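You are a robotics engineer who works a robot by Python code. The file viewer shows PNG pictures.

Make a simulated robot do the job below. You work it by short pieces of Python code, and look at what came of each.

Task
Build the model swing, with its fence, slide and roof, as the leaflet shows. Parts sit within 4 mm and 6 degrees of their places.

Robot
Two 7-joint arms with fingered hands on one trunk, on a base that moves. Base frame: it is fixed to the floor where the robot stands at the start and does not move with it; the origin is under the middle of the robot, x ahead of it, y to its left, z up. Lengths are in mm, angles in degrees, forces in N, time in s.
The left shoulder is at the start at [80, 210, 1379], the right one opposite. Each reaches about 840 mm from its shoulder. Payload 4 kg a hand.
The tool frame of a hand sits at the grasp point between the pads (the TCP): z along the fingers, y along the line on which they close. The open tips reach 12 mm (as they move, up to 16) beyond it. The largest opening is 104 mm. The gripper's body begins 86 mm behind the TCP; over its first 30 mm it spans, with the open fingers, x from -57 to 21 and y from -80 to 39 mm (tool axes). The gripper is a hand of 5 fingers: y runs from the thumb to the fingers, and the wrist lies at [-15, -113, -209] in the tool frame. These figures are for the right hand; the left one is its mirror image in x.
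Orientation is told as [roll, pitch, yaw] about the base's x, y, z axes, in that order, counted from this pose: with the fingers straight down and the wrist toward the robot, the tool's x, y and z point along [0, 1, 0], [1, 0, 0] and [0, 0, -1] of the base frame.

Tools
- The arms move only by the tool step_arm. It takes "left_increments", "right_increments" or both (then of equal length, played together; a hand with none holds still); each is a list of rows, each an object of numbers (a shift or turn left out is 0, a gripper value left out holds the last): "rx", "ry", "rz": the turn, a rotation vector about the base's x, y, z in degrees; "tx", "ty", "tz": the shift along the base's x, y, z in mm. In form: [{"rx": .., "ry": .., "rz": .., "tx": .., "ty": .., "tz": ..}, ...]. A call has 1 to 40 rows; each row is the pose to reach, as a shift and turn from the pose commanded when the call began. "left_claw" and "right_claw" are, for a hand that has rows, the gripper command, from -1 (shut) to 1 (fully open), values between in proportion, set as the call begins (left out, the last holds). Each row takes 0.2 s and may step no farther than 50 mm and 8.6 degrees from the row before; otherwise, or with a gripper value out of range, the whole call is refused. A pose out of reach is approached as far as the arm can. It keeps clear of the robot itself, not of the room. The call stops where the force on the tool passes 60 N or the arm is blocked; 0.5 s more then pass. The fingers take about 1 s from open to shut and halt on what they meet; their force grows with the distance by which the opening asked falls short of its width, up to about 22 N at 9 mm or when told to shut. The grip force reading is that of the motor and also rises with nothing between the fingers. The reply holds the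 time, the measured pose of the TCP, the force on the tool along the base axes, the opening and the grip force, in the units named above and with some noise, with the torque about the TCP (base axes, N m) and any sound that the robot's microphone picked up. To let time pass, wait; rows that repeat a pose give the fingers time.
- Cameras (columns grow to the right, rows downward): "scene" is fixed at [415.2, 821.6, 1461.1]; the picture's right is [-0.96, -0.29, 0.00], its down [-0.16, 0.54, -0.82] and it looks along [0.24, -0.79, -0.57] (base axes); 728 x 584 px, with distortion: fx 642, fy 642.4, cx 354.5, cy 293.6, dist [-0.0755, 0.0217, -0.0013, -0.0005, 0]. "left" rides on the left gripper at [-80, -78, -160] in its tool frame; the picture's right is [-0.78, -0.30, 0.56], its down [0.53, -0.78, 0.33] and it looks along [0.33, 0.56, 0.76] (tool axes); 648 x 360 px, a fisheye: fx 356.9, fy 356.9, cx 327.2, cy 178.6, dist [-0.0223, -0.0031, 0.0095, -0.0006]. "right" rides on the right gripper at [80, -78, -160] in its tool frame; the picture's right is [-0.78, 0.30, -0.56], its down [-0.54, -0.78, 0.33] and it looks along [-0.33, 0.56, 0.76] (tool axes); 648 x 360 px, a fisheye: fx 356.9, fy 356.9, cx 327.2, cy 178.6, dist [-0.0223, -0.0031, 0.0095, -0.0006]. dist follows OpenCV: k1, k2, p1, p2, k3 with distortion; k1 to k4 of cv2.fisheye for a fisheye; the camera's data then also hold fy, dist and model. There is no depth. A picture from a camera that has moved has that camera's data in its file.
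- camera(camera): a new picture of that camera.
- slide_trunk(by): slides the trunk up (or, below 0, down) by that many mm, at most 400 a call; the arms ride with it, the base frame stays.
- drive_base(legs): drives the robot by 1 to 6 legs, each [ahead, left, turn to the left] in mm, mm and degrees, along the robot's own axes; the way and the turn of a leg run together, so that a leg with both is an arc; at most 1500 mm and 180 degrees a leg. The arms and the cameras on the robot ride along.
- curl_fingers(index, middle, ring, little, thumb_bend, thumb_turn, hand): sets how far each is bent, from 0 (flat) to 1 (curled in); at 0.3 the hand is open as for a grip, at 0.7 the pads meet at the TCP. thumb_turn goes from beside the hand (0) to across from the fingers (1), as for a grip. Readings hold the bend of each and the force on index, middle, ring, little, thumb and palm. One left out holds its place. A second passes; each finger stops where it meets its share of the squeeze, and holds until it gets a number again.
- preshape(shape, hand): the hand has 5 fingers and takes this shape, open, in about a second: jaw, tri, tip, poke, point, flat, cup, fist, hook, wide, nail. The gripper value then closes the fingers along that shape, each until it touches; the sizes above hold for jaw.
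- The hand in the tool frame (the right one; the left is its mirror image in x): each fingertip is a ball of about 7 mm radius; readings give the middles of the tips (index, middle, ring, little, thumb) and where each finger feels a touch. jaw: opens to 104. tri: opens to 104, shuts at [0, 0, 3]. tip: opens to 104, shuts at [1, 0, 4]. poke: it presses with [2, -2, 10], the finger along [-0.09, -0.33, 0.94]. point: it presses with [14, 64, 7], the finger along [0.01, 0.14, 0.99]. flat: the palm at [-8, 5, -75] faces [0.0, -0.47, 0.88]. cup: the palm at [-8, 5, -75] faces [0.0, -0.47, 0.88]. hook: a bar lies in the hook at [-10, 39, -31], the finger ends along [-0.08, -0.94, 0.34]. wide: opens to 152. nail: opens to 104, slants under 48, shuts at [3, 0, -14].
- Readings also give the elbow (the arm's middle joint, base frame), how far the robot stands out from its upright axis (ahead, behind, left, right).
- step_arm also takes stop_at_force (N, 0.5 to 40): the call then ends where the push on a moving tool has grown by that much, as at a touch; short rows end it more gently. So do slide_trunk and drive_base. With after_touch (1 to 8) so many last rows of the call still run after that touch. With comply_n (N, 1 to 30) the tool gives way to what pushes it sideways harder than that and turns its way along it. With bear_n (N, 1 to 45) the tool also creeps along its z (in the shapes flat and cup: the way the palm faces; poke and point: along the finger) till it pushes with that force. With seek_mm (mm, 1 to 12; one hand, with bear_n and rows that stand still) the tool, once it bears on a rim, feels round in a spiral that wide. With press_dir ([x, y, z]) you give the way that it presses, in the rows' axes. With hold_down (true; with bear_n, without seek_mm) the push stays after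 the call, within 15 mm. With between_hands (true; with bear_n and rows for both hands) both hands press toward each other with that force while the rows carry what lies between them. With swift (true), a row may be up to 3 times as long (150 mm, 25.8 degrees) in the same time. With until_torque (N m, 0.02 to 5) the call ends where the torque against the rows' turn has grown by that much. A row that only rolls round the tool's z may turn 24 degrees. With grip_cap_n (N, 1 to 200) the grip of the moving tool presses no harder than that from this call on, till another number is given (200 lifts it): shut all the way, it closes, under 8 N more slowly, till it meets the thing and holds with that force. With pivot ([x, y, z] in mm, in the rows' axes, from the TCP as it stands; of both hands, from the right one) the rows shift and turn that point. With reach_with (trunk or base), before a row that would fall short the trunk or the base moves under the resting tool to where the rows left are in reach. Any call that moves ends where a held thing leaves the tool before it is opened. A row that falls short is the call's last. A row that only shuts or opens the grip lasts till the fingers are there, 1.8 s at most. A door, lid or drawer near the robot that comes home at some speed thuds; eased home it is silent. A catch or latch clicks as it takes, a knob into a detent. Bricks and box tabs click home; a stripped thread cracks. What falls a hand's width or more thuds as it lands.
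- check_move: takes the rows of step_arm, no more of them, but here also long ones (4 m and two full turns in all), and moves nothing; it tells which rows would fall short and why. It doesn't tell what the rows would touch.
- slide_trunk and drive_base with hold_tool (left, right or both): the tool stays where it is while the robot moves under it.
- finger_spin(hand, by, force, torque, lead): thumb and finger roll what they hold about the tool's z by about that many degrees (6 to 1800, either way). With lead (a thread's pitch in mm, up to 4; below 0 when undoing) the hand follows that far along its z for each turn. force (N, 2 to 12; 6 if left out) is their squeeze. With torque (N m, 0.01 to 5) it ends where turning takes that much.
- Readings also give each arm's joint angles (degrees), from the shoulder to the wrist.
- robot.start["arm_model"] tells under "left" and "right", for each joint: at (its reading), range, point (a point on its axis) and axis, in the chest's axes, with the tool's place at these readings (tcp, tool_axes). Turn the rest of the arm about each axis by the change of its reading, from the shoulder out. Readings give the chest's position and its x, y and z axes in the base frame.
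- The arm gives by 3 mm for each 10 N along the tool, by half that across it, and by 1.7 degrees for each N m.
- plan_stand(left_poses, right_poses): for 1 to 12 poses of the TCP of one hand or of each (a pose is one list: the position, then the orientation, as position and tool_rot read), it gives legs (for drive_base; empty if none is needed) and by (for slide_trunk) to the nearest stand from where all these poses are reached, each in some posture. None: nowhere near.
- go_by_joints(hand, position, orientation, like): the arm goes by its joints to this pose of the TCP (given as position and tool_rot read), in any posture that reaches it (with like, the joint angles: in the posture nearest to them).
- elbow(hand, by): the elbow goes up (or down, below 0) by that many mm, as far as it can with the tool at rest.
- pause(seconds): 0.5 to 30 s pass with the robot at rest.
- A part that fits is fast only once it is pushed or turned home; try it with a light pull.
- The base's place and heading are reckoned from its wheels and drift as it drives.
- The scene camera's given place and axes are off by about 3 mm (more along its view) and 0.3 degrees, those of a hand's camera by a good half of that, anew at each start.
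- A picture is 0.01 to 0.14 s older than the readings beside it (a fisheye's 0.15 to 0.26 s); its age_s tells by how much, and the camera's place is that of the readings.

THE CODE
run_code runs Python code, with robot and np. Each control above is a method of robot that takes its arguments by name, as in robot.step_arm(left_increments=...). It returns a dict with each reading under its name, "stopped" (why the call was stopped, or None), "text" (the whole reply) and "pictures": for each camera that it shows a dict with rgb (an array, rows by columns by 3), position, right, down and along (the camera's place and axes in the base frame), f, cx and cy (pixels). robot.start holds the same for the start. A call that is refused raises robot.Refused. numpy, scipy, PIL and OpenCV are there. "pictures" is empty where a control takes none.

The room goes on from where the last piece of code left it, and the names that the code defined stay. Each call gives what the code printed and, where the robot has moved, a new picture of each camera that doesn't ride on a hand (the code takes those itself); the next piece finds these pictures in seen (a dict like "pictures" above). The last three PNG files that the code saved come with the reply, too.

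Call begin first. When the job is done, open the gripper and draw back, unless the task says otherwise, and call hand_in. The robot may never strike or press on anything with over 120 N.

Request:
begin()

```text
The code runs in /workdir/runs/start0.
time_s: 0.0
left_position: [419.2, 187.3, 1150.8]
left_tool_rot: [0.0, 0.1, -0.2]
left_force: [0.6, 0.4, 0.1]
left_ft_torque: [0.0, 0.02, 0.04]
left_gripper_width: 103.4
left_grasp_force: 0.1
left_shape: jaw
left_bend: [0.3, 0.3, 0.3, 0.3, 0.3, 0.97]
left_finger forces: [0.0, 0.1, 0.0, 0.0, 0.1, 0.1]
left_fingertips: [[-6.6, 58.3, 3.1], [11.2, 58.6, 2.6], [28.1, 59.7, -0.1], [43.7, 56.8, -18.6], [0.2, -59.2, 1.7]]
left_joint angles: [-2.2, 21.1, 0.3, 128.6, -1.4, -112.7, 1.0]
left_elbow: [171.1, 207.3, 1091.6]
right_position: [462.4, -173.5, 1132.5]
right_tool_rot: [0.1, 0.2, 0.0]
right_force: [0.0, -0.6, -0.7]
right_ft_torque: [-0.03, -0.03, 0.0]
right_gripper_width: 103.8
right_grasp_force: 0.0
right_shape: jaw
right_bend: [0.3, 0.3, 0.3, 0.3, 0.3, 0.97]
right_finger forces: [0.0, 0.0, 0.1, 0.1, 0.1, 0.0]
right_fingertips: [[6.5, 58.2, 3.2], [-11.0, 58.7, 4.4], [-28.0, 59.1, 0.0], [-42.7, 56.6, -18.8], [-0.1, -58.5, 2.7]]
right_joint angles: [11.7, 23.5, -18.8, 119.1, 2.6, -104.6, 9.6]
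right_elbow: [177.3, -236.0, 1095.7]
trunk travel left (down, up): [-754.0, 86.0]
robot x, y, heading: [-1.6, -1.5, 0.2]
stands out: [538.0, 270.0, 277.0, 289.0]
chest position: [3.1, 0.6, 1379.9]
chest axes: [[1.0, 0.0, -0.0021], [0.0, 1.0, 0.0], [0.0021, 0.0, 1.0]]
at 0 s; pictures: scene
```

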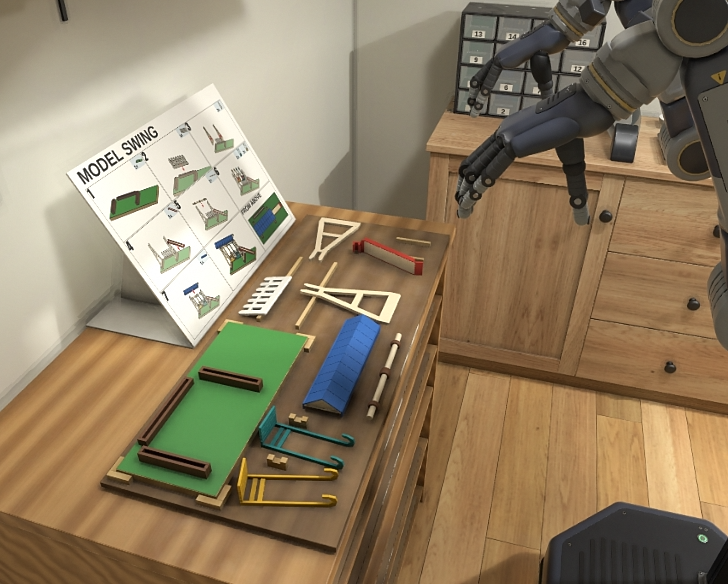

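```python
from PIL import Image
import cv2, json
print(robot.start.keys())
print(json.dumps(robot.start['arm_model'],default=str)[:3000])
r=robot.camera(camera='scene')
print(r['text'])
p=r['pictures']['scene']; print({k:(v if k!='rgb' else v.shape) for k,v in p.items()})
Image.fromarray(p['rgb']).resize((1456,1168),Image.LANCZOS).save('scene.png')
for c in ['left','right']:
    r=robot.camera(camera=c); p=r['pictures'][c]
    print({k:(v if k!='rgb' else v.shape) for k,v in p.items()})
    Image.fromarray(p['rgb']).resize((1296,720),Image.LANCZOS).save(c+'.png')
```

```text
dict_keys(['stopped', 'text', 'time_s', 'left_position', 'left_tool_rot', 'left_force', 'left_ft_torque', 'left_gripper_width', 'left_grasp_force', 'left_shape', 'left_bend', 'left_finger forces', 'left_fingertips', 'left_joint angles', 'left_elbow', 'right_position', 'right_tool_rot', 'right_force', 'right_ft_torque', 'right_gripper_width', 'right_grasp_force', 'right_shape', 'right_bend', 'right_finger forces', 'right_fingertips', 'right_joint angles', 'right_elbow', 'trunk travel left (down, up)', 'robot x, y, heading', 'stands out', 'chest position', 'chest axes', 'pictures', 'arm_model'])
{"left": {"at": [-2.23, 21.1, 0.26, 128.61, -1.38, -112.66, 1.0], "range": [[-107.0, 107.0], [-66.0, 124.0], [-147.0, 147.0], [2.0, 147.0], [-164.0, 164.0], [-115.0, 115.0], [-172.0, 172.0]], "point": [[77.0, 210.0, 70.3], [77.1, 210.0, 0.3], [109.7, 208.8, -83.6], [167.0, 206.5, -286.6], [197.9, 205.5, -193.6], [300.4, 202.3, -17.2], [342.7, 202.3, -73.0]], "axis": [[-0.0021, 0.0, 1.0], [-0.0389, -0.9992, -0.0001], [-0.3616, 0.014, 0.9322], [-0.0347, -0.9994, 0.0016], [-0.5023, 0.0161, -0.8645], [-0.0139, -0.9998, -0.0105], [-0.6043, 0.0, 0.7968]], "slides": [false, false, false, false, false, false, false],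 "tcp": [414.5, 187.3, -226.1], "tool_axes": [[0.0, 1.0, 0.0], [1.0, 0.0, 0.0031], [0.0031, 0.0, -1.0]]}, "right": {"at": [11.69, 23.47, -18.78, 119.13, 2.59, -104.58, 9.56], "range": [[-107.0, 107.0], [-66.0, 124.0], [-147.0, 147.0], [2.0, 147.0], [-164.0, 164.0], [-115.0, 115.0], [-172.0, 172.0]], "point": [[77.0, -210.0, 70.3], [77.1, -210.0, 0.3], [112.4, -217.2, -82.2], [176.4, -237.0, -282.2], [219.1, -221.4, -195.3], [343.2, -188.6, -36.8], [385.5, -188.6, -92.6]], "axis": [[0.0021, 0.0, -1.0], [-0.2026, -0.9793, -0.0004], [0.3919, -0.0807, -0.9164], [0.0972, -0.9869, 0.1285], [0.6084, 0.161, 0.7771], [0.1326, -0.9861, 0.1005], [0.6042, 0.0, -0.7968]], "slides": [false, false, false, false, false, false, false], "tcp": [457.3, -173.6, -245.7], "tool_axes": [[-0.0003, 1.0, -0.0002], [1.0, 0.0003, 0.003], [0.003, -0.0002, -1.0]]}}
taken
{'position': array([ 415.2,  821.6, 1461.1]), 'right': array([-0.9573, -0.2891,  0.    ]), 'down': array([-0.1646,  0.5449, -0.8222]), 'along': array([ 0.2377, -0.7871, -0.5692]), 'f': 642.0, 'cx': 354.5, 'cy': 293.6, 'fy': 642.4, 'dist': array([-0.0755,  0.0217, -0.0013, -0.0005,  0.    ]), 'model': 'radial', 'age_s': 0.044, 'rgb': (584, 728, 3)}
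{'position': array([ 341. ,  107.1, 1310.5]), 'right': array([-0.2952, -0.777 , -0.556 ]), 'down': array([-0.7775,  0.5335, -0.3329]), 'along': array([ 0.5553,  0.334 , -0.7616]), 'f': 356.9, 'cx': 327.2, 'cy': 178.6, 'fy': 356.9, 'dist': array([-0.0223, -0.0031,  0.0095, -0.0006]), 'model': 'fisheye', 'age_s': 0.189, 'rgb': (360, 648, 3)}
{'position': array([ 384. ,  -93.6, 1290.5]), 'right': array([ 0.2972, -0.7761,  0.5563]), 'down': array([-0.7771, -0.5352, -0.3313]), 'along': array([ 0.5548, -0.3338, -0.762 ]), 'f': 356.9, 'cx': 327.2, 'cy': 178.6, 'fy': 356.9, 'dist': array([-0.0223, -0.0031,  0.0095, -0.0006]), 'model': 'fisheye', 'age_s': 0.21, 'rgb': (360, 648, 3)}
at 0 s; pictures: scene.png, left.png, right.png
```

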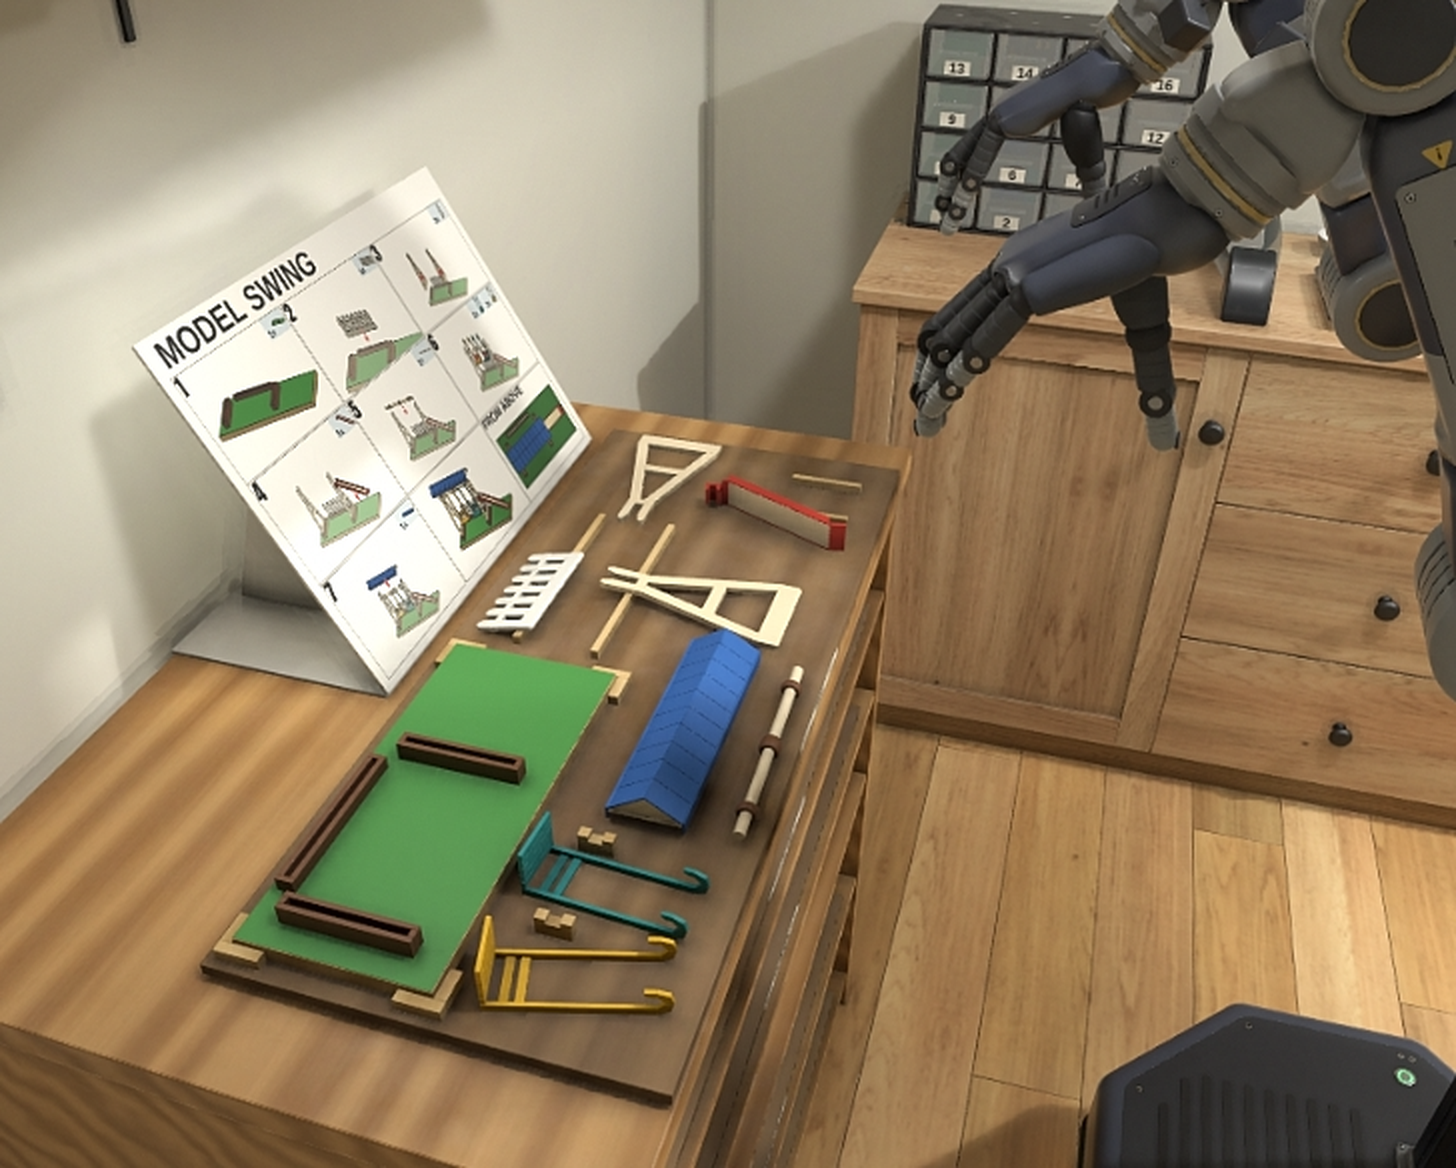

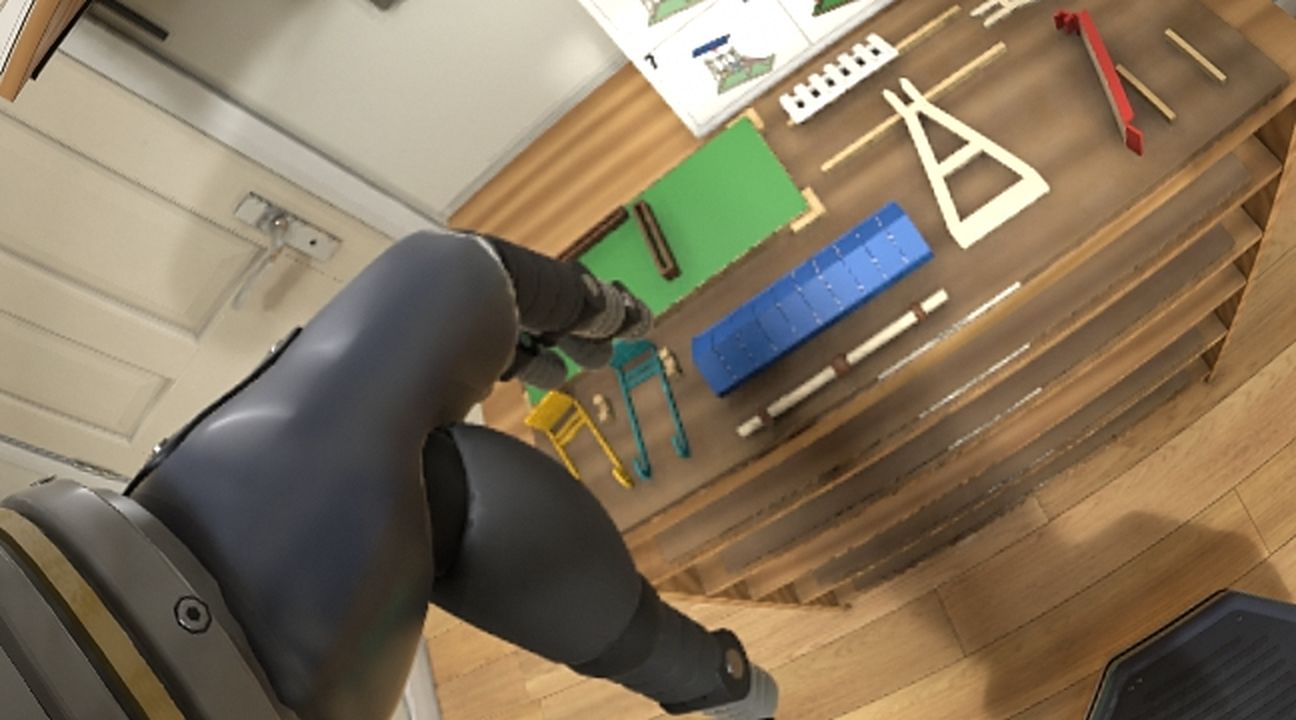

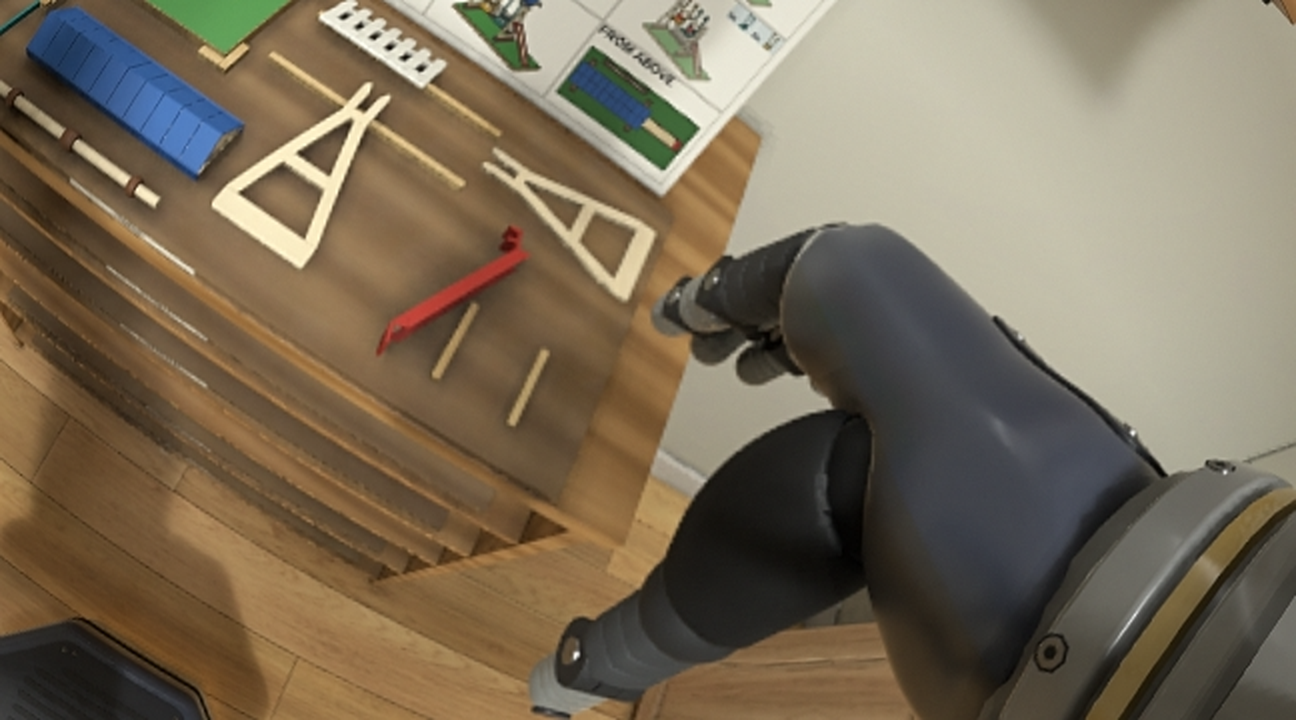

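```python
lib = r'''
import numpy as np, cv2, pickle, os
from PIL import Image, ImageDraw
from scipy.spatial.transform import Rotation as Rot
np.set_printoptions(precision=1, suppress=True, linewidth=160)
R0=np.array([[0,1,0],[1,0,0],[0,0,-1.]]).T
def rpy2R(rpy): return Rot.from_euler('xyz',rpy,degrees=True).as_matrix()@R0
def R2rpy(R): return Rot.from_matrix(R@R0.T).as_euler('xyz',degrees=True)
def unit(v): v=np.array(v,float); return v/np.linalg.norm(v)
def rv(v): return Rot.from_rotvec(np.array(v,float),degrees=True).as_matrix()
def camK(p): return np.array([[p['f'],0,p['cx']],[0,p.get('fy',p['f']),p['cy']],[0,0,1.]])
def camR(p):
    M=np.array([p['right'],p['down'],p['along']],float); U,_,Vt=np.linalg.svd(M); return U@Vt
def proj(p,X):
    X=np.array(X,float); sh=X.shape; X=X.reshape(-1,3)
    c=(X-p['position'])@camR(p).T
    if p['model']=='fisheye':
        r=np.hypot(c[:,0],c[:,1]); th=np.arctan2(r,c[:,2]); k=p['dist']
        td=th*(1+k[0]*th**2+k[1]*th**4+k[2]*th**6+k[3]*th**8); s=td/np.maximum(r,1e-9)
        x=c[:,0]*s; y=c[:,1]*s
    else:
        a=c[:,0]/c[:,2]; b=c[:,1]/c[:,2]; k1,k2,p1,p2,k3=p['dist']; r2=a*a+b*b
        s=1+k1*r2+k2*r2**2+k3*r2**3
        x=a*s+2*p1*a*b+p2*(r2+2*a*a); y=b*s+p1*(r2+2*b*b)+2*p2*a*b
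    uv=np.stack([x*p['f']+p['cx'],y*p.get('fy',p['f'])+p['cy']],1)
    return uv.reshape(sh[:-1]+(2,))
def ray(p,uv):
    uv=np.array(uv,float).reshape(1,1,2)
    if p['model']=='fisheye':
        x=(uv[0,0,0]-p['cx'])/p['f']; y=(uv[0,0,1]-p['cy'])/p['fy']; td=np.hypot(x,y); th=td; k=p['dist']
        for _ in range(20): th=td/(1+k[0]*th**2+k[1]*th**4+k[2]*th**6+k[3]*th**8)
        d=np.array([x/max(td,1e-9)*np.sin(th),y/max(td,1e-9)*np.sin(th),np.cos(th)])
    else:
        n=cv2.undistortPoints(uv,camK(p),np.array(p['dist']))[0,0]; d=unit([n[0],n[1],1])
    return camR(p).T@d
def onz(p,uv,z):
    d=ray(p,uv); o=p['position']; return o+d*(z-o[2])/d[2]
def onplane(p,uv,P0,n):
    d=ray(p,uv); o=p['position']; n=np.array(n,float); return o+d*((np.array(P0)-o)@n)/(d@n)
def tri(obs,verbose=True):
    A=np.zeros((3,3)); b=np.zeros(3)
    for p,uv in obs:
        d=ray(p,uv); M=np.eye(3)-np.outer(d,d); A+=M; b+=M@p['position']
    X=np.linalg.solve(A,b)
    if verbose: print('tri',X,'res',[np.round(proj(p,X)-np.array(uv),1).tolist() for p,uv in obs])
    return X
def warp(p,O,ex,ey,w,h,s):
    # picture of a plane: pixel (i,j) -> O+ex*i/s+ey*j/s
    jj,ii=np.mgrid[0:int(h*s),0:int(w*s)]
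    X=np.array(O,float)+ii[...,None]/s*np.array(ex,float)+jj[...,None]/s*np.array(ey,float)
    uv=proj(p,X).astype(np.float32)
    return cv2.remap(p['rgb'],uv[...,0],uv[...,1],cv2.INTER_CUBIC)
def top(p,x0,x1,y0,y1,z,s=3,grid=20,name=None):
    im=warp(p,[x1,y1,z],[0,-1,0],[-1,0,0],y1-y0,x1-x0,s)
    im=Image.fromarray(im); d=ImageDraw.Draw(im)
    if grid:
        for x in np.arange(np.ceil(x0/grid)*grid,x1,grid):
            d.text((2,(x1-x)*s-5),'%d'%x,fill=(255,255,0))
            for y in np.arange(np.ceil(y0/grid)*grid,y1,grid):
                u,v=(y1-y)*s,(x1-x)*s; d.line([u-3,v,u+3,v],fill=(255,0,255)); d.line([u,v-3,u,v+3],fill=(255,0,255))
        for y in np.arange(np.ceil(y0/grid)*grid,y1,grid): d.text(((y1-y)*s-8,2),'%d'%y,fill=(255,255,0))
    if name: im.save(name)
    return im
def crop(p,u0,v0,u1,v1,s=4,name=None,pts=None,segs=None,tick=10):
    u0,v0,u1,v1=[int(a) for a in (u0,v0,u1,v1)]
    jj,ii=np.mgrid[0:int((v1-v0)*s),0:int((u1-u0)*s)].astype(np.float32)
    im=Image.fromarray(cv2.remap(p['rgb'],u0+ii/s,v0+jj/s,cv2.INTER_CUBIC)); d=ImageDraw.Draw(im)
    if tick:
        for u in range(-(-u0//tick)*tick,u1,tick): d.line([(u-u0)*s,0,(u-u0)*s,5],fill=(255,255,0)); d.text(((u-u0)*s-8,6),str(u),fill=(255,255,0))
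        for v in range(-(-v0//tick)*tick,v1,tick): d.line([0,(v-v0)*s,5,(v-v0)*s],fill=(255,255,0)); d.text((7,(v-v0)*s-5),str(v),fill=(255,255,0))
    if pts is not None:
        for X in pts:
            u,v=(proj(p,X)-[u0,v0])*s; d.ellipse([u-2,v-2,u+2,v+2],outline=(255,0,255))
    if segs is not None:
        for a,b in segs:
            L=(proj(p,np.linspace(a,b,8))-[u0,v0])*s; d.line([tuple(q) for q in L],fill=(255,0,255))
    if name: im.save(name)
    return im
'''
open('lib.py','w').write(lib); exec(lib)
P={}
for c in ['scene','left','right']:
    P[c+'0']=robot.camera(camera=c)['pictures'][c]
S,L,Rr=P['scene0'],P['left0'],P['right0']
h=lambda u,v:((u+.5)/2-.5,(v+.5)/2-.5)
tri([(S,h(779,644)),(L,h(964,246)),(Rr,h(213,203))])
tri([(S,h(801,588)),(L,h(1049,187)),(Rr,h(302,267))])
tri([(S,h(595,654)),(L,h(824,167)),(Rr,h(272,56))])
tri([(S,h(617,675)),(L,h(808,207)),(Rr,h(226,52))])
tri([(S,h(388,692)),(L,h(697,135))])
tri([(S,h(592,440)),(Rr,h(661,193))])
```

```text
tri [593.   52.6 865. ] res [[-0.8, -1.0], [-0.3, 1.0], [-0.1, 0.9]]
tri [593.3 -25.5 865. ] res [[-0.2, -0.6], [-0.4, 0.9], [0.5, 0.4]]
tri [724.3 103.8 864.4] res [[-0.7, -1.2], [0.4, 1.9], [0.6, -0.2]]
tri [696.2 131.7 870.9] res [[-0.9, -0.9], [0.5, 0.7], [-0.3, 0.2]]
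tri [859.9 182.5 855.6] res [[-0.7, -1.0], [0.4, 0.9]]
tri [ 856.  -230.5  855.7] res [[-0.4, -0.5], [-0.5, 0.5]]
at 0 s; pictures: none, as the robot has not moved
```

```python
top(S,480,920,-450,560,862,s=1.5,grid=50,name='t1.png')
top(L,480,920,-450,560,862,s=1.5,grid=50,name='t2.png')
top(Rr,480,920,-450,560,862,s=1.5,grid=50,name='t3.png')
n=np.array([0,0,1.])
A=tri([(S,h(388,692)),(L,h(697,135))]);B=tri([(S,h(592,440)),(Rr,h(661,193))])
for uv in [h(133,347),h(428,168)]:
    y=A[1] if uv[0]<100 else B[1]
    print(onplane(S,uv,[0,y,0],[0,1,0]))
```

```text
tri [859.9 182.5 855.6] res [[-0.7, -1.0], [0.4, 0.9]]
tri [ 856.  -230.5  855.7] res [[-0.4, -0.5], [-0.5, 0.5]]
[1009.6  182.5 1113.3]
[1002.5 -230.5 1113.8]
at 0 s; pictures: t1.png, t2.png, t3.png
```

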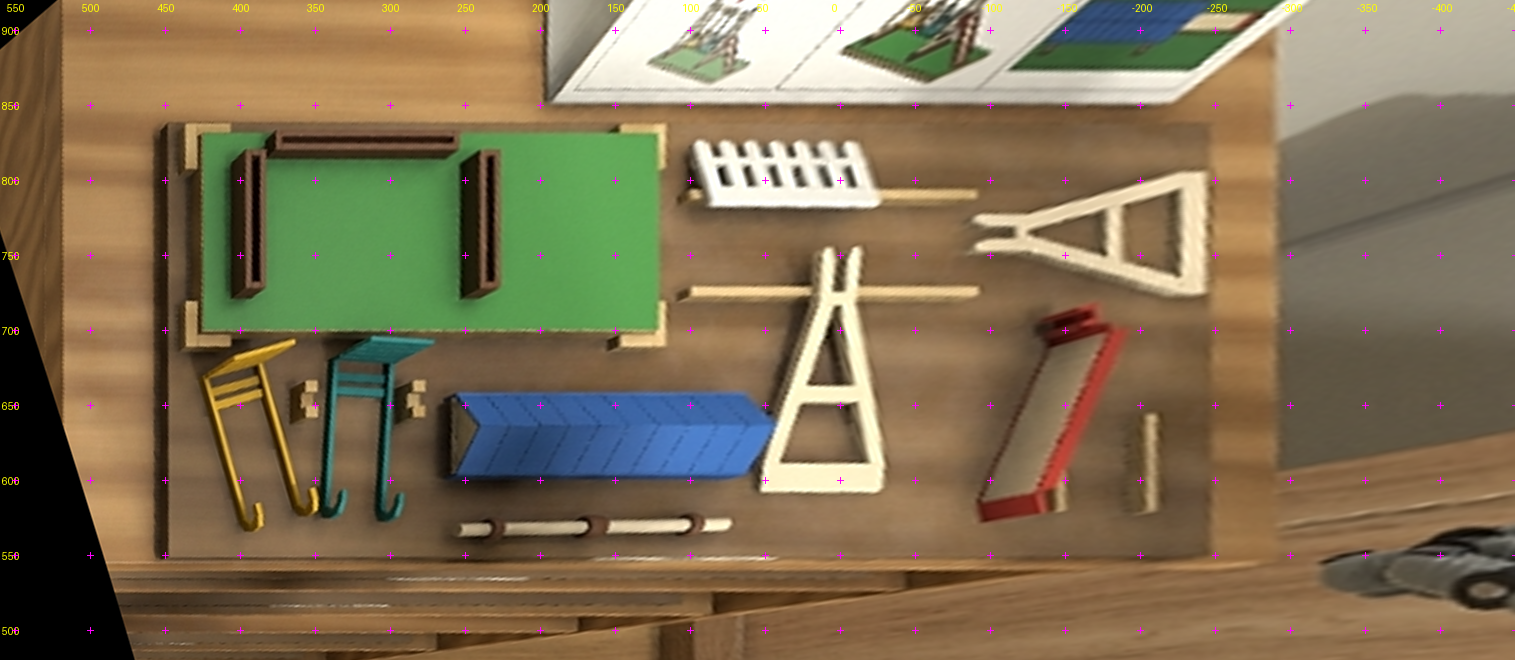

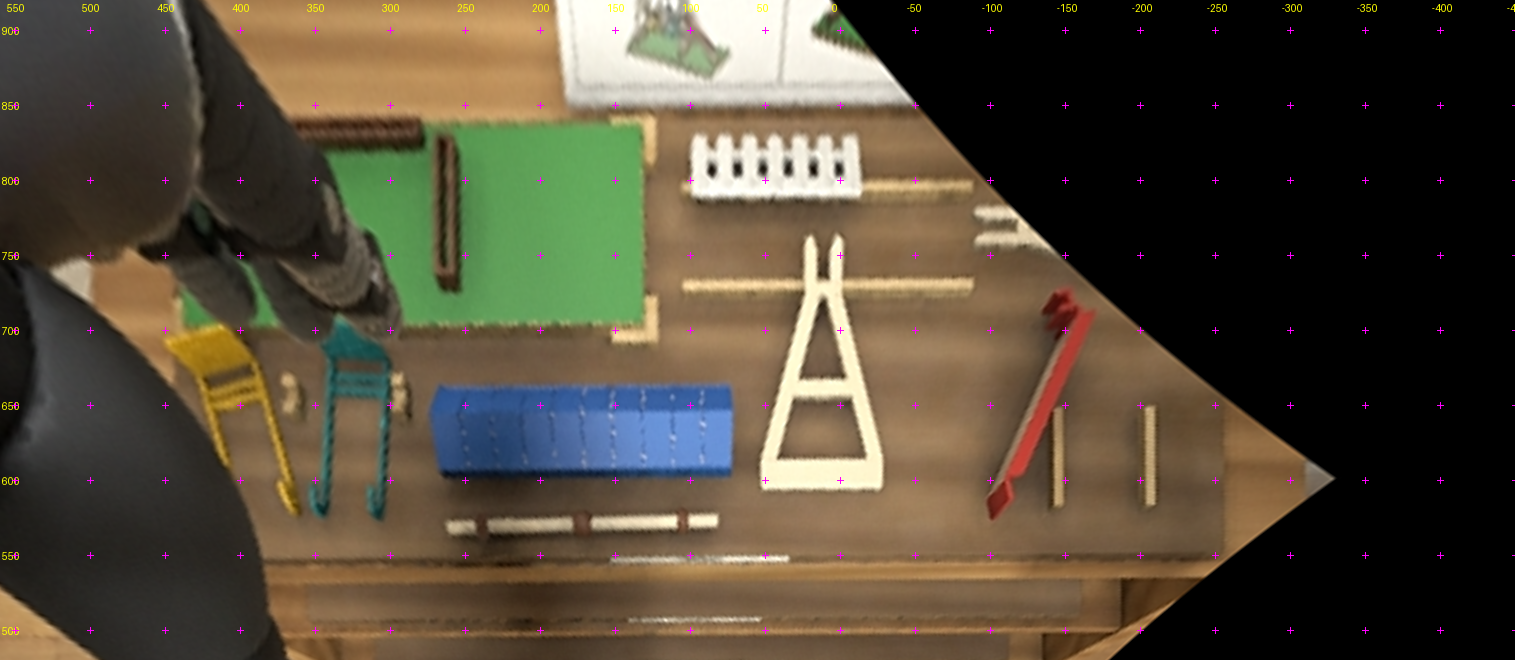

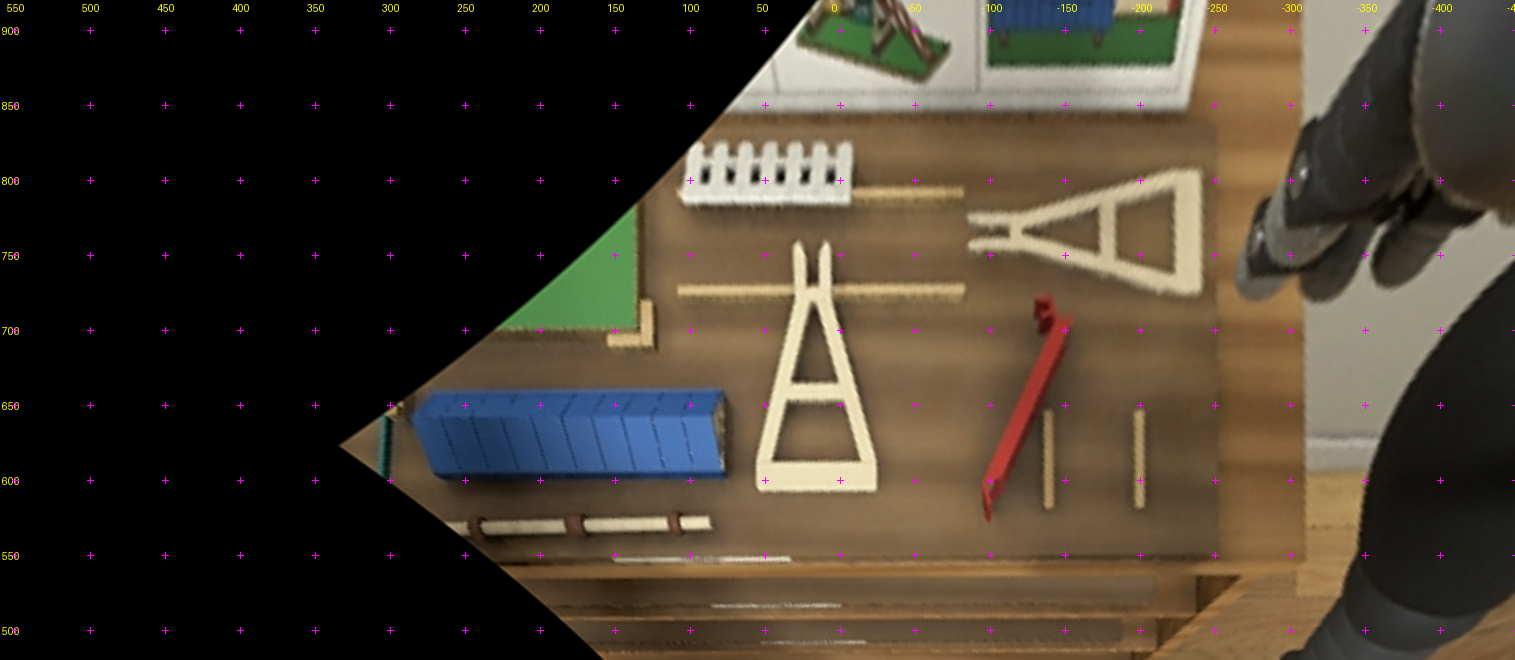

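```python
lib2 = r'''
ST={}
def upd(r):
    for k,v in r.items():
        if k not in ('pictures',): ST[k]=v
    return r
def pose(hand): return np.array(ST[hand+'_position'],float), rpy2R(ST[hand+'_tool_rot'])
def show(hand,extra=False):
    g=lambda k: ST.get(hand+'_'+k)
    print(hand,'pos',g('position'),'rot',g('tool_rot'),'F',g('force'),'T',g('ft_torque'),'w',g('gripper_width'),'gf',g('grasp_force'),'ff',g('finger forces'),'stopped',ST.get('stopped'))
    if extra: print('  tips',g('fingertips'),'bend',g('bend'),'q',g('joint angles'),'elbow',g('elbow'),'chest',ST.get('chest position'))
def row(t,r=(0,0,0)): return dict(tx=float(t[0]),ty=float(t[1]),tz=float(t[2]),rx=float(r[0]),ry=float(r[1]),rz=float(r[2]))
def mkrows(p0,Ra,wps,mm=30,deg=6,ease=True):
    rows=[]; pa,Rp=p0,Ra
    for p,R in wps:
        p=np.array(p,float); w=Rot.from_matrix(R@Rp.T).as_rotvec(degrees=True)
        n=max(1,int(np.ceil(max(np.linalg.norm(p-pa)/mm,np.linalg.norm(w)/deg))))
        fr=np.arange(1,n+1)/n
        if ease and n>=3:
            m=int(np.ceil(n*1.35))+1; a=np.ones(m); k=max(1,m//4); 
            for i in range(k): a[i]=a[m-1-i]=(i+1)/(k+1)
            fr=np.cumsum(a)/a.sum()
        for f in fr:
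            rows.append((pa+(p-pa)*f, rv(w*f)@Rp))
        pa,Rp=p,R
    return rows
def rel(rows,p0,Ra): return [row(p-p0,Rot.from_matrix(R@Ra.T).as_rotvec(degrees=True)) for p,R in rows]
def asR(R,Ra):
    if R is None: return Ra
    R=np.array(R,float); return R if R.shape==(3,3) else rpy2R(R)
def path(hand,wps,mm=30,deg=6,claw=None,ease=True,quiet=False,**kw):
    p0,Ra=pose(hand); W=[]; Rl=Ra
    for p,R in wps: Rl=asR(R,Rl); W.append((np.array(p,float),Rl))
    rows=mkrows(p0,Ra,W,mm,deg,ease)
    while rows:
        ch,rows=rows[:40],rows[40:]
        a={hand+'_increments':rel(ch,p0,Ra)}
        if claw is not None: a[hand+'_claw']=claw
        r=upd(robot.step_arm(**a,**kw)); p0,Ra=ch[-1]
        if r['stopped']: break
    p,R=pose(hand); e=np.linalg.norm(p-W[-1][0]); ea=np.degrees(Rot.from_matrix(R@W[-1][1].T).magnitude())
    if not quiet or e>3 or ea>2 or r['stopped']: show(hand); print('   err %.1f mm %.1f deg'%(e,ea))
    notes(r)
    return r
KNOWN=('time_s','left_','right_','trunk travel','robot x','stands out','chest ')
def notes(r):
    for l in r['text'].split('\n'):
        if l.strip() and not l.startswith(KNOWN): print('   >>',l)
def move(hand,p,R=None,**kw): return path(hand,[(p,R)],**kw)
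def shift(hand,d,**kw): return move(hand,pose(hand)[0]+np.array(d,float),None,**kw)
def check(hand,wps):
    p0,Ra=pose(hand); W=[]; Rl=Ra
    for p,R in wps: Rl=asR(R,Rl); W.append((np.array(p,float),Rl))
    r=robot.check_move(**{hand+'_increments':rel(W,p0,Ra)}); print(r['text']); return r
def grip(hand,claw,n=5,**kw):
    r=upd(robot.step_arm(**{hand+'_increments':[row([0,0,0])]*n,hand+'_claw':claw},**kw)); show(hand); notes(r); return r
def wait(s=0.5): return upd(robot.pause(seconds=s))
def snap(c,name=None,settle=True):
    if settle and c!='scene': wait(0.5)
    p=robot.camera(camera=c)['pictures'][c]
    for hnd in ('left','right'):
        p[hnd+'_pose']=pose(hnd); p[hnd+'_tips']=ST.get(hnd+'_fingertips')
    if name:
        P[name]=p; pickle.dump(p,open('pic_'+name+'.pkl','wb'))
    return p
def save(p,name,s=2): return crop(p,0,0,p['rgb'].shape[1],p['rgb'].shape[0],s,name,tick=50)
CAM={'right':np.array([80,-78,-160.]),'left':np.array([-80,-78,-160.])}
'''
open('lib2.py','w').write(lib2); exec(lib2)
r=wait(); print(r['text'])
Rt=rpy2R([0,-20,10]); pt=np.array([660,0,1170])-Rt@CAM['right']; print(pt)
check('right',[(pt,Rt)])
```

```text
time_s: 0.5
left_position: [419.6, 186.9, 1151.3]
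left_tool_rot: [0.0, 0.1, -0.2]
left_force: [0.5, -0.5, -0.4]
left_mean force: [-0.53, -0.13, -0.2]
left_ft_torque: [-0.02, 0.03, -0.02]
left_gripper_width: 103.4
left_grasp_force: 0.2
left_shape: jaw
left_bend: [0.3, 0.3, 0.3, 0.3, 0.3, 0.97]
left_finger forces: [0.0, 0.0, 0.1, 0.1, 0.0, 0.1]
left_fingertips: [[-6.6, 58.3, 3.1], [11.2, 58.6, 2.6], [28.1, 59.7, -0.1], [43.7, 56.8, -18.6], [0.2, -59.2, 1.7]]
left_joint angles: [-2.3, 21.3, 0.2, 128.5, -1.4, -112.8, 1.1]
left_elbow: [168.5, 207.1, 1092.1]
right_position: [462.7, -173.8, 1132.8]
right_tool_rot: [0.1, 0.3, 0.0]
right_force: [0.1, 0.4, 0.1]
right_mean force: [-0.11, -0.19, 0.02]
right_ft_torque: [0.01, 0.04, -0.01]
right_gripper_width: 103.8
right_grasp_force: 0.1
right_shape: jaw
right_bend: [0.3, 0.3, 0.3, 0.3, 0.3, 0.97]
right_finger forces: [0.0, 0.1, 0.1, 0.0, 0.0, 0.0]
right_fingertips: [[6.5, 58.2, 3.2], [-11.0, 58.7, 4.4], [-28.0, 59.1, 0.0], [-42.7, 56.6, -18.8], [-0.1, -58.5, 2.7]]
right_joint angles: [11.7, 23.6, -18.7, 119.0, 2.7, -104.7, 9.5]
right_elbow: [178.4, -239.1, 1097.1]
trunk travel left (down, up): [-754.0, 86.0]
robot x, y, heading: [-1.6, -1.5, 0.2]
stands out: [538.0, 270.0, 277.0, 289.0]
chest position: [3.1, 0.5, 1379.9]
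chest axes: [[1.0, 0.0, -0.0021], [0.0, 1.0, 0.0001], [0.0021, -0.0001, 1.0]]
[ 800.   -56.6 1046.3]
every row is in reach
right fingertips at the last pose, as now bent (base frame): [[852.0, -41.0, 1063.0], [856.0, -57.0, 1062.0], [857.0, -74.0, 1066.0], [852.0, -91.0, 1083.0], [744.0, -66.0, 1023.0]]
at 1 s; pictures: scene
```

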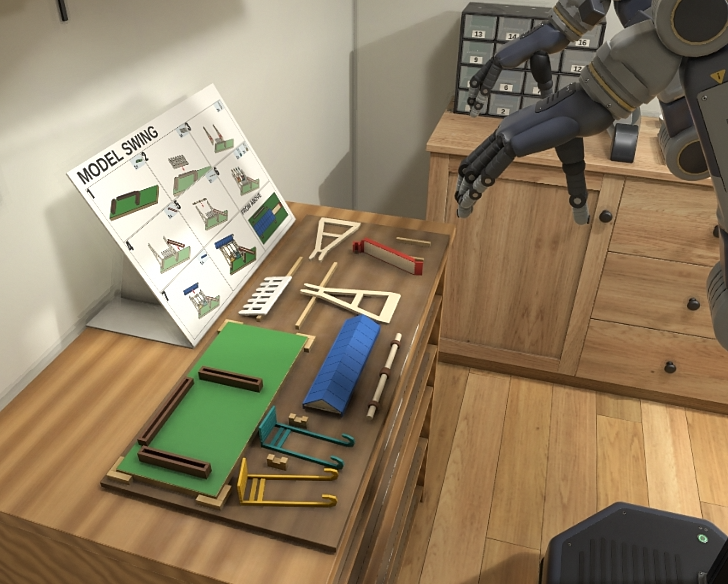

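```python
move('right',pt+[0,-30,0],Rt)
p=snap('right','lf1'); save(p,'a.png')
LO=np.array([1007,182.5,1113.5]); Lex=unit([-0.01,-1,0]); Ley=unit([-148,0,-258])
Image.fromarray(warp(p,LO,Lex,Ley,415,298,3.5)).save('b.png')
```

```text
right pos [798.4, -87.1, 1044.5] rot [0.0, -20.4, 9.8] F [0.1, -0.4, 0.1] T [0.01, 0.02, -0.01] w 103.5 gf 0.0 ff [0.0, 0.1, 0.1, 0.1, 0.1, 0.1] stopped None
   err 2.5 mm 0.4 deg
   >> right joints allow a turn about the tool's z of: [40.0, 0.0]
at 6 s; pictures: scene, a.png, b.png
```

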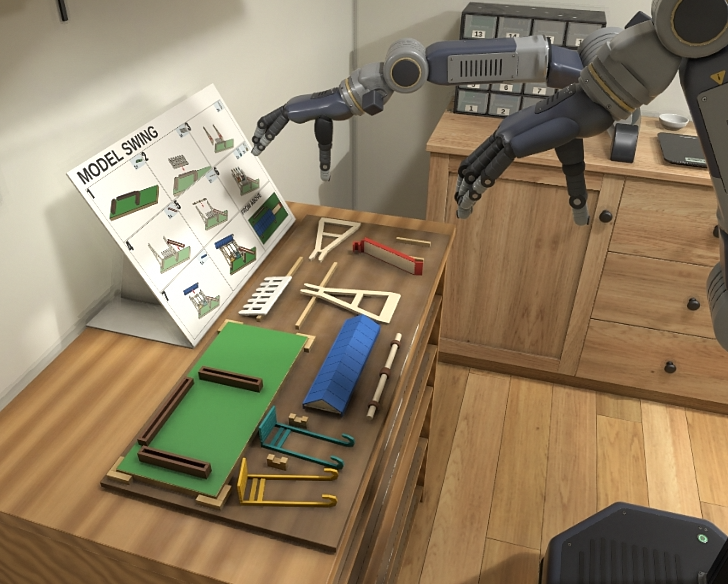

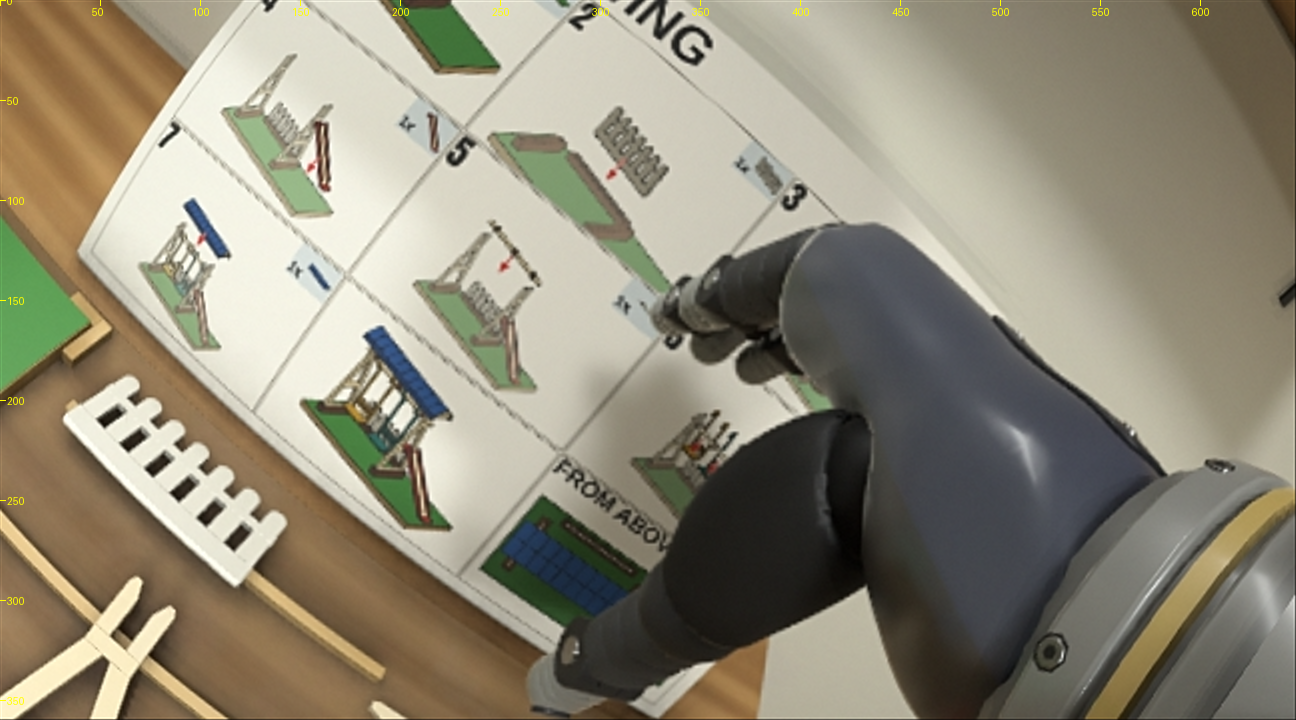

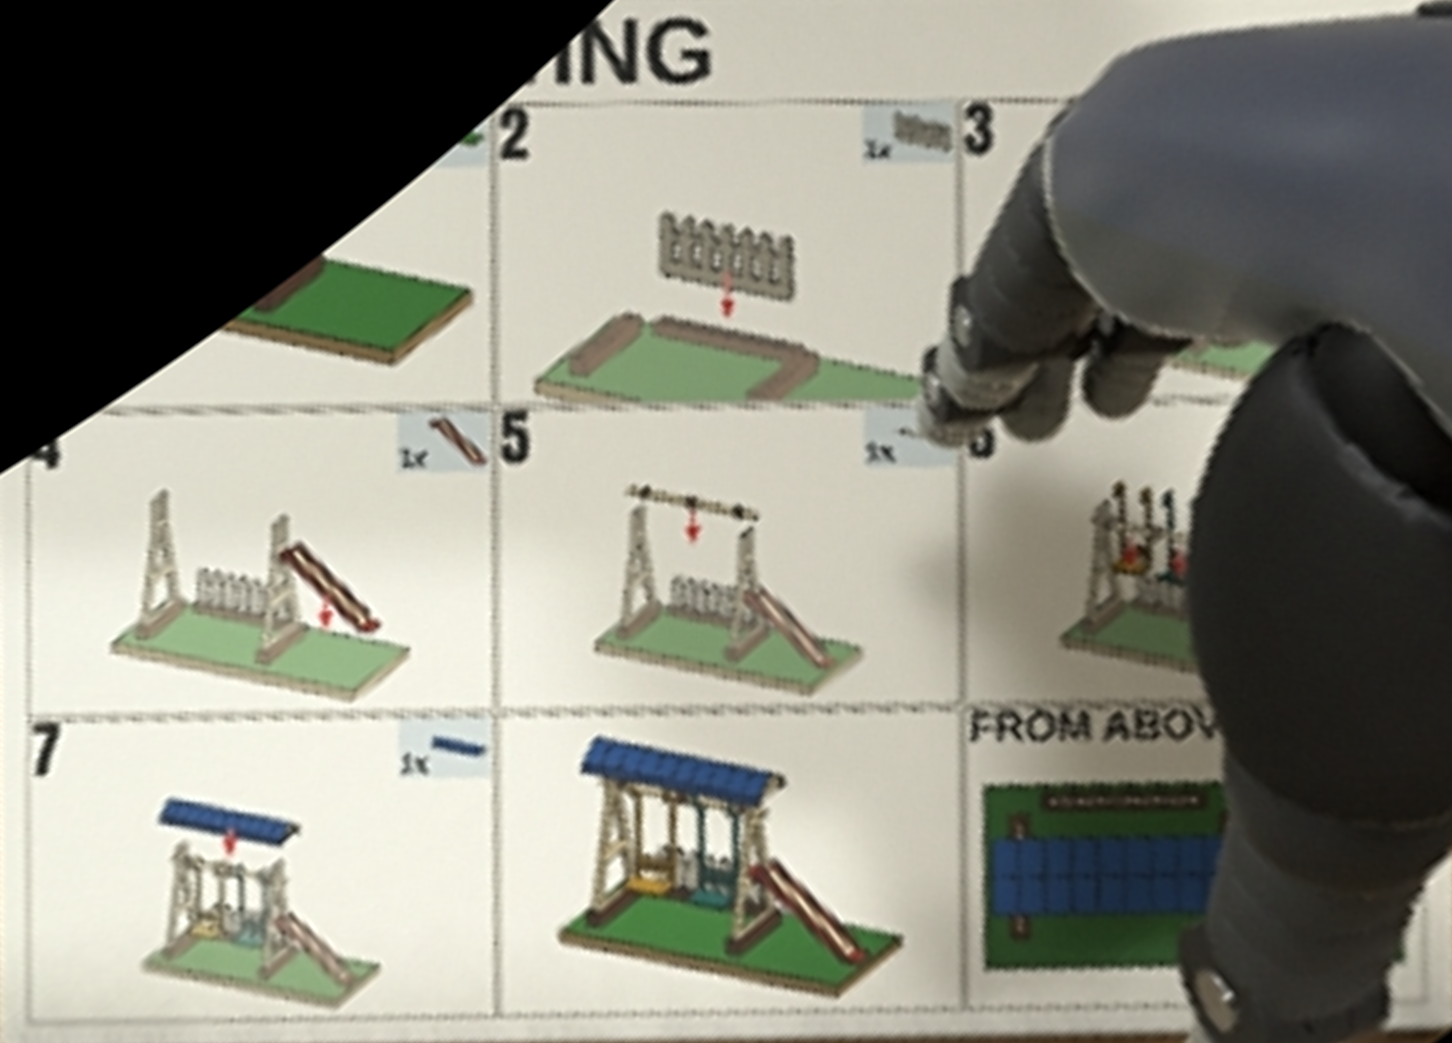

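```python
r=upd(robot.slide_trunk(by=-100,hold_tool='both')); show('right',True); notes(r)
Rt=rpy2R([0,-22,0])
move('right',[810,-230,1040],Rt)
p=snap('right','lf2'); save(p,'a.png')
Image.fromarray(warp(p,LO+Lex*130+Ley*20,Lex,Ley,285,278,4)).save('b.png')
```

```text
right pos [798.7, -87.5, 1046.4] rot [0.1, -20.2, 9.9] F [0.6, -0.2, 0.4] T [0.01, -0.01, 0.04] w 103.5 gf 0.0 ff [0.0, 0.1, 0.1, 0.0, 0.0, 0.0] stopped None
  tips [[6.5, 58.2, 3.2], [-11.0, 58.7, 4.4], [-28.0, 59.1, 0.0], [-42.7, 56.6, -18.8], [-0.1, -58.5, 2.7]] bend [0.3, 0.3, 0.3, 0.3, 0.3, 0.97] q [-3.2, 59.3, -19.0, 28.9, 12.3, -29.5, 4.7] elbow [328.7, -204.5, 1200.5] chest [5.1, -0.3, 1371.1]
   >> left hand out of reach, approached as far as the arm can: row 1
right pos [808.4, -229.9, 1038.1] rot [-0.2, -22.3, 0.1] F [-0.2, -0.1, 0.6] T [0.02, 0.03, -0.01] w 103.5 gf 0.0 ff [0.0, 0.0, 0.0, 0.1, 0.1, 0.1] stopped None
   err 2.5 mm 0.4 deg
   >> right joints allow a turn about the tool's z of: [0.0, 0.0]
at 9 s; pictures: scene, a.png, b.png
```

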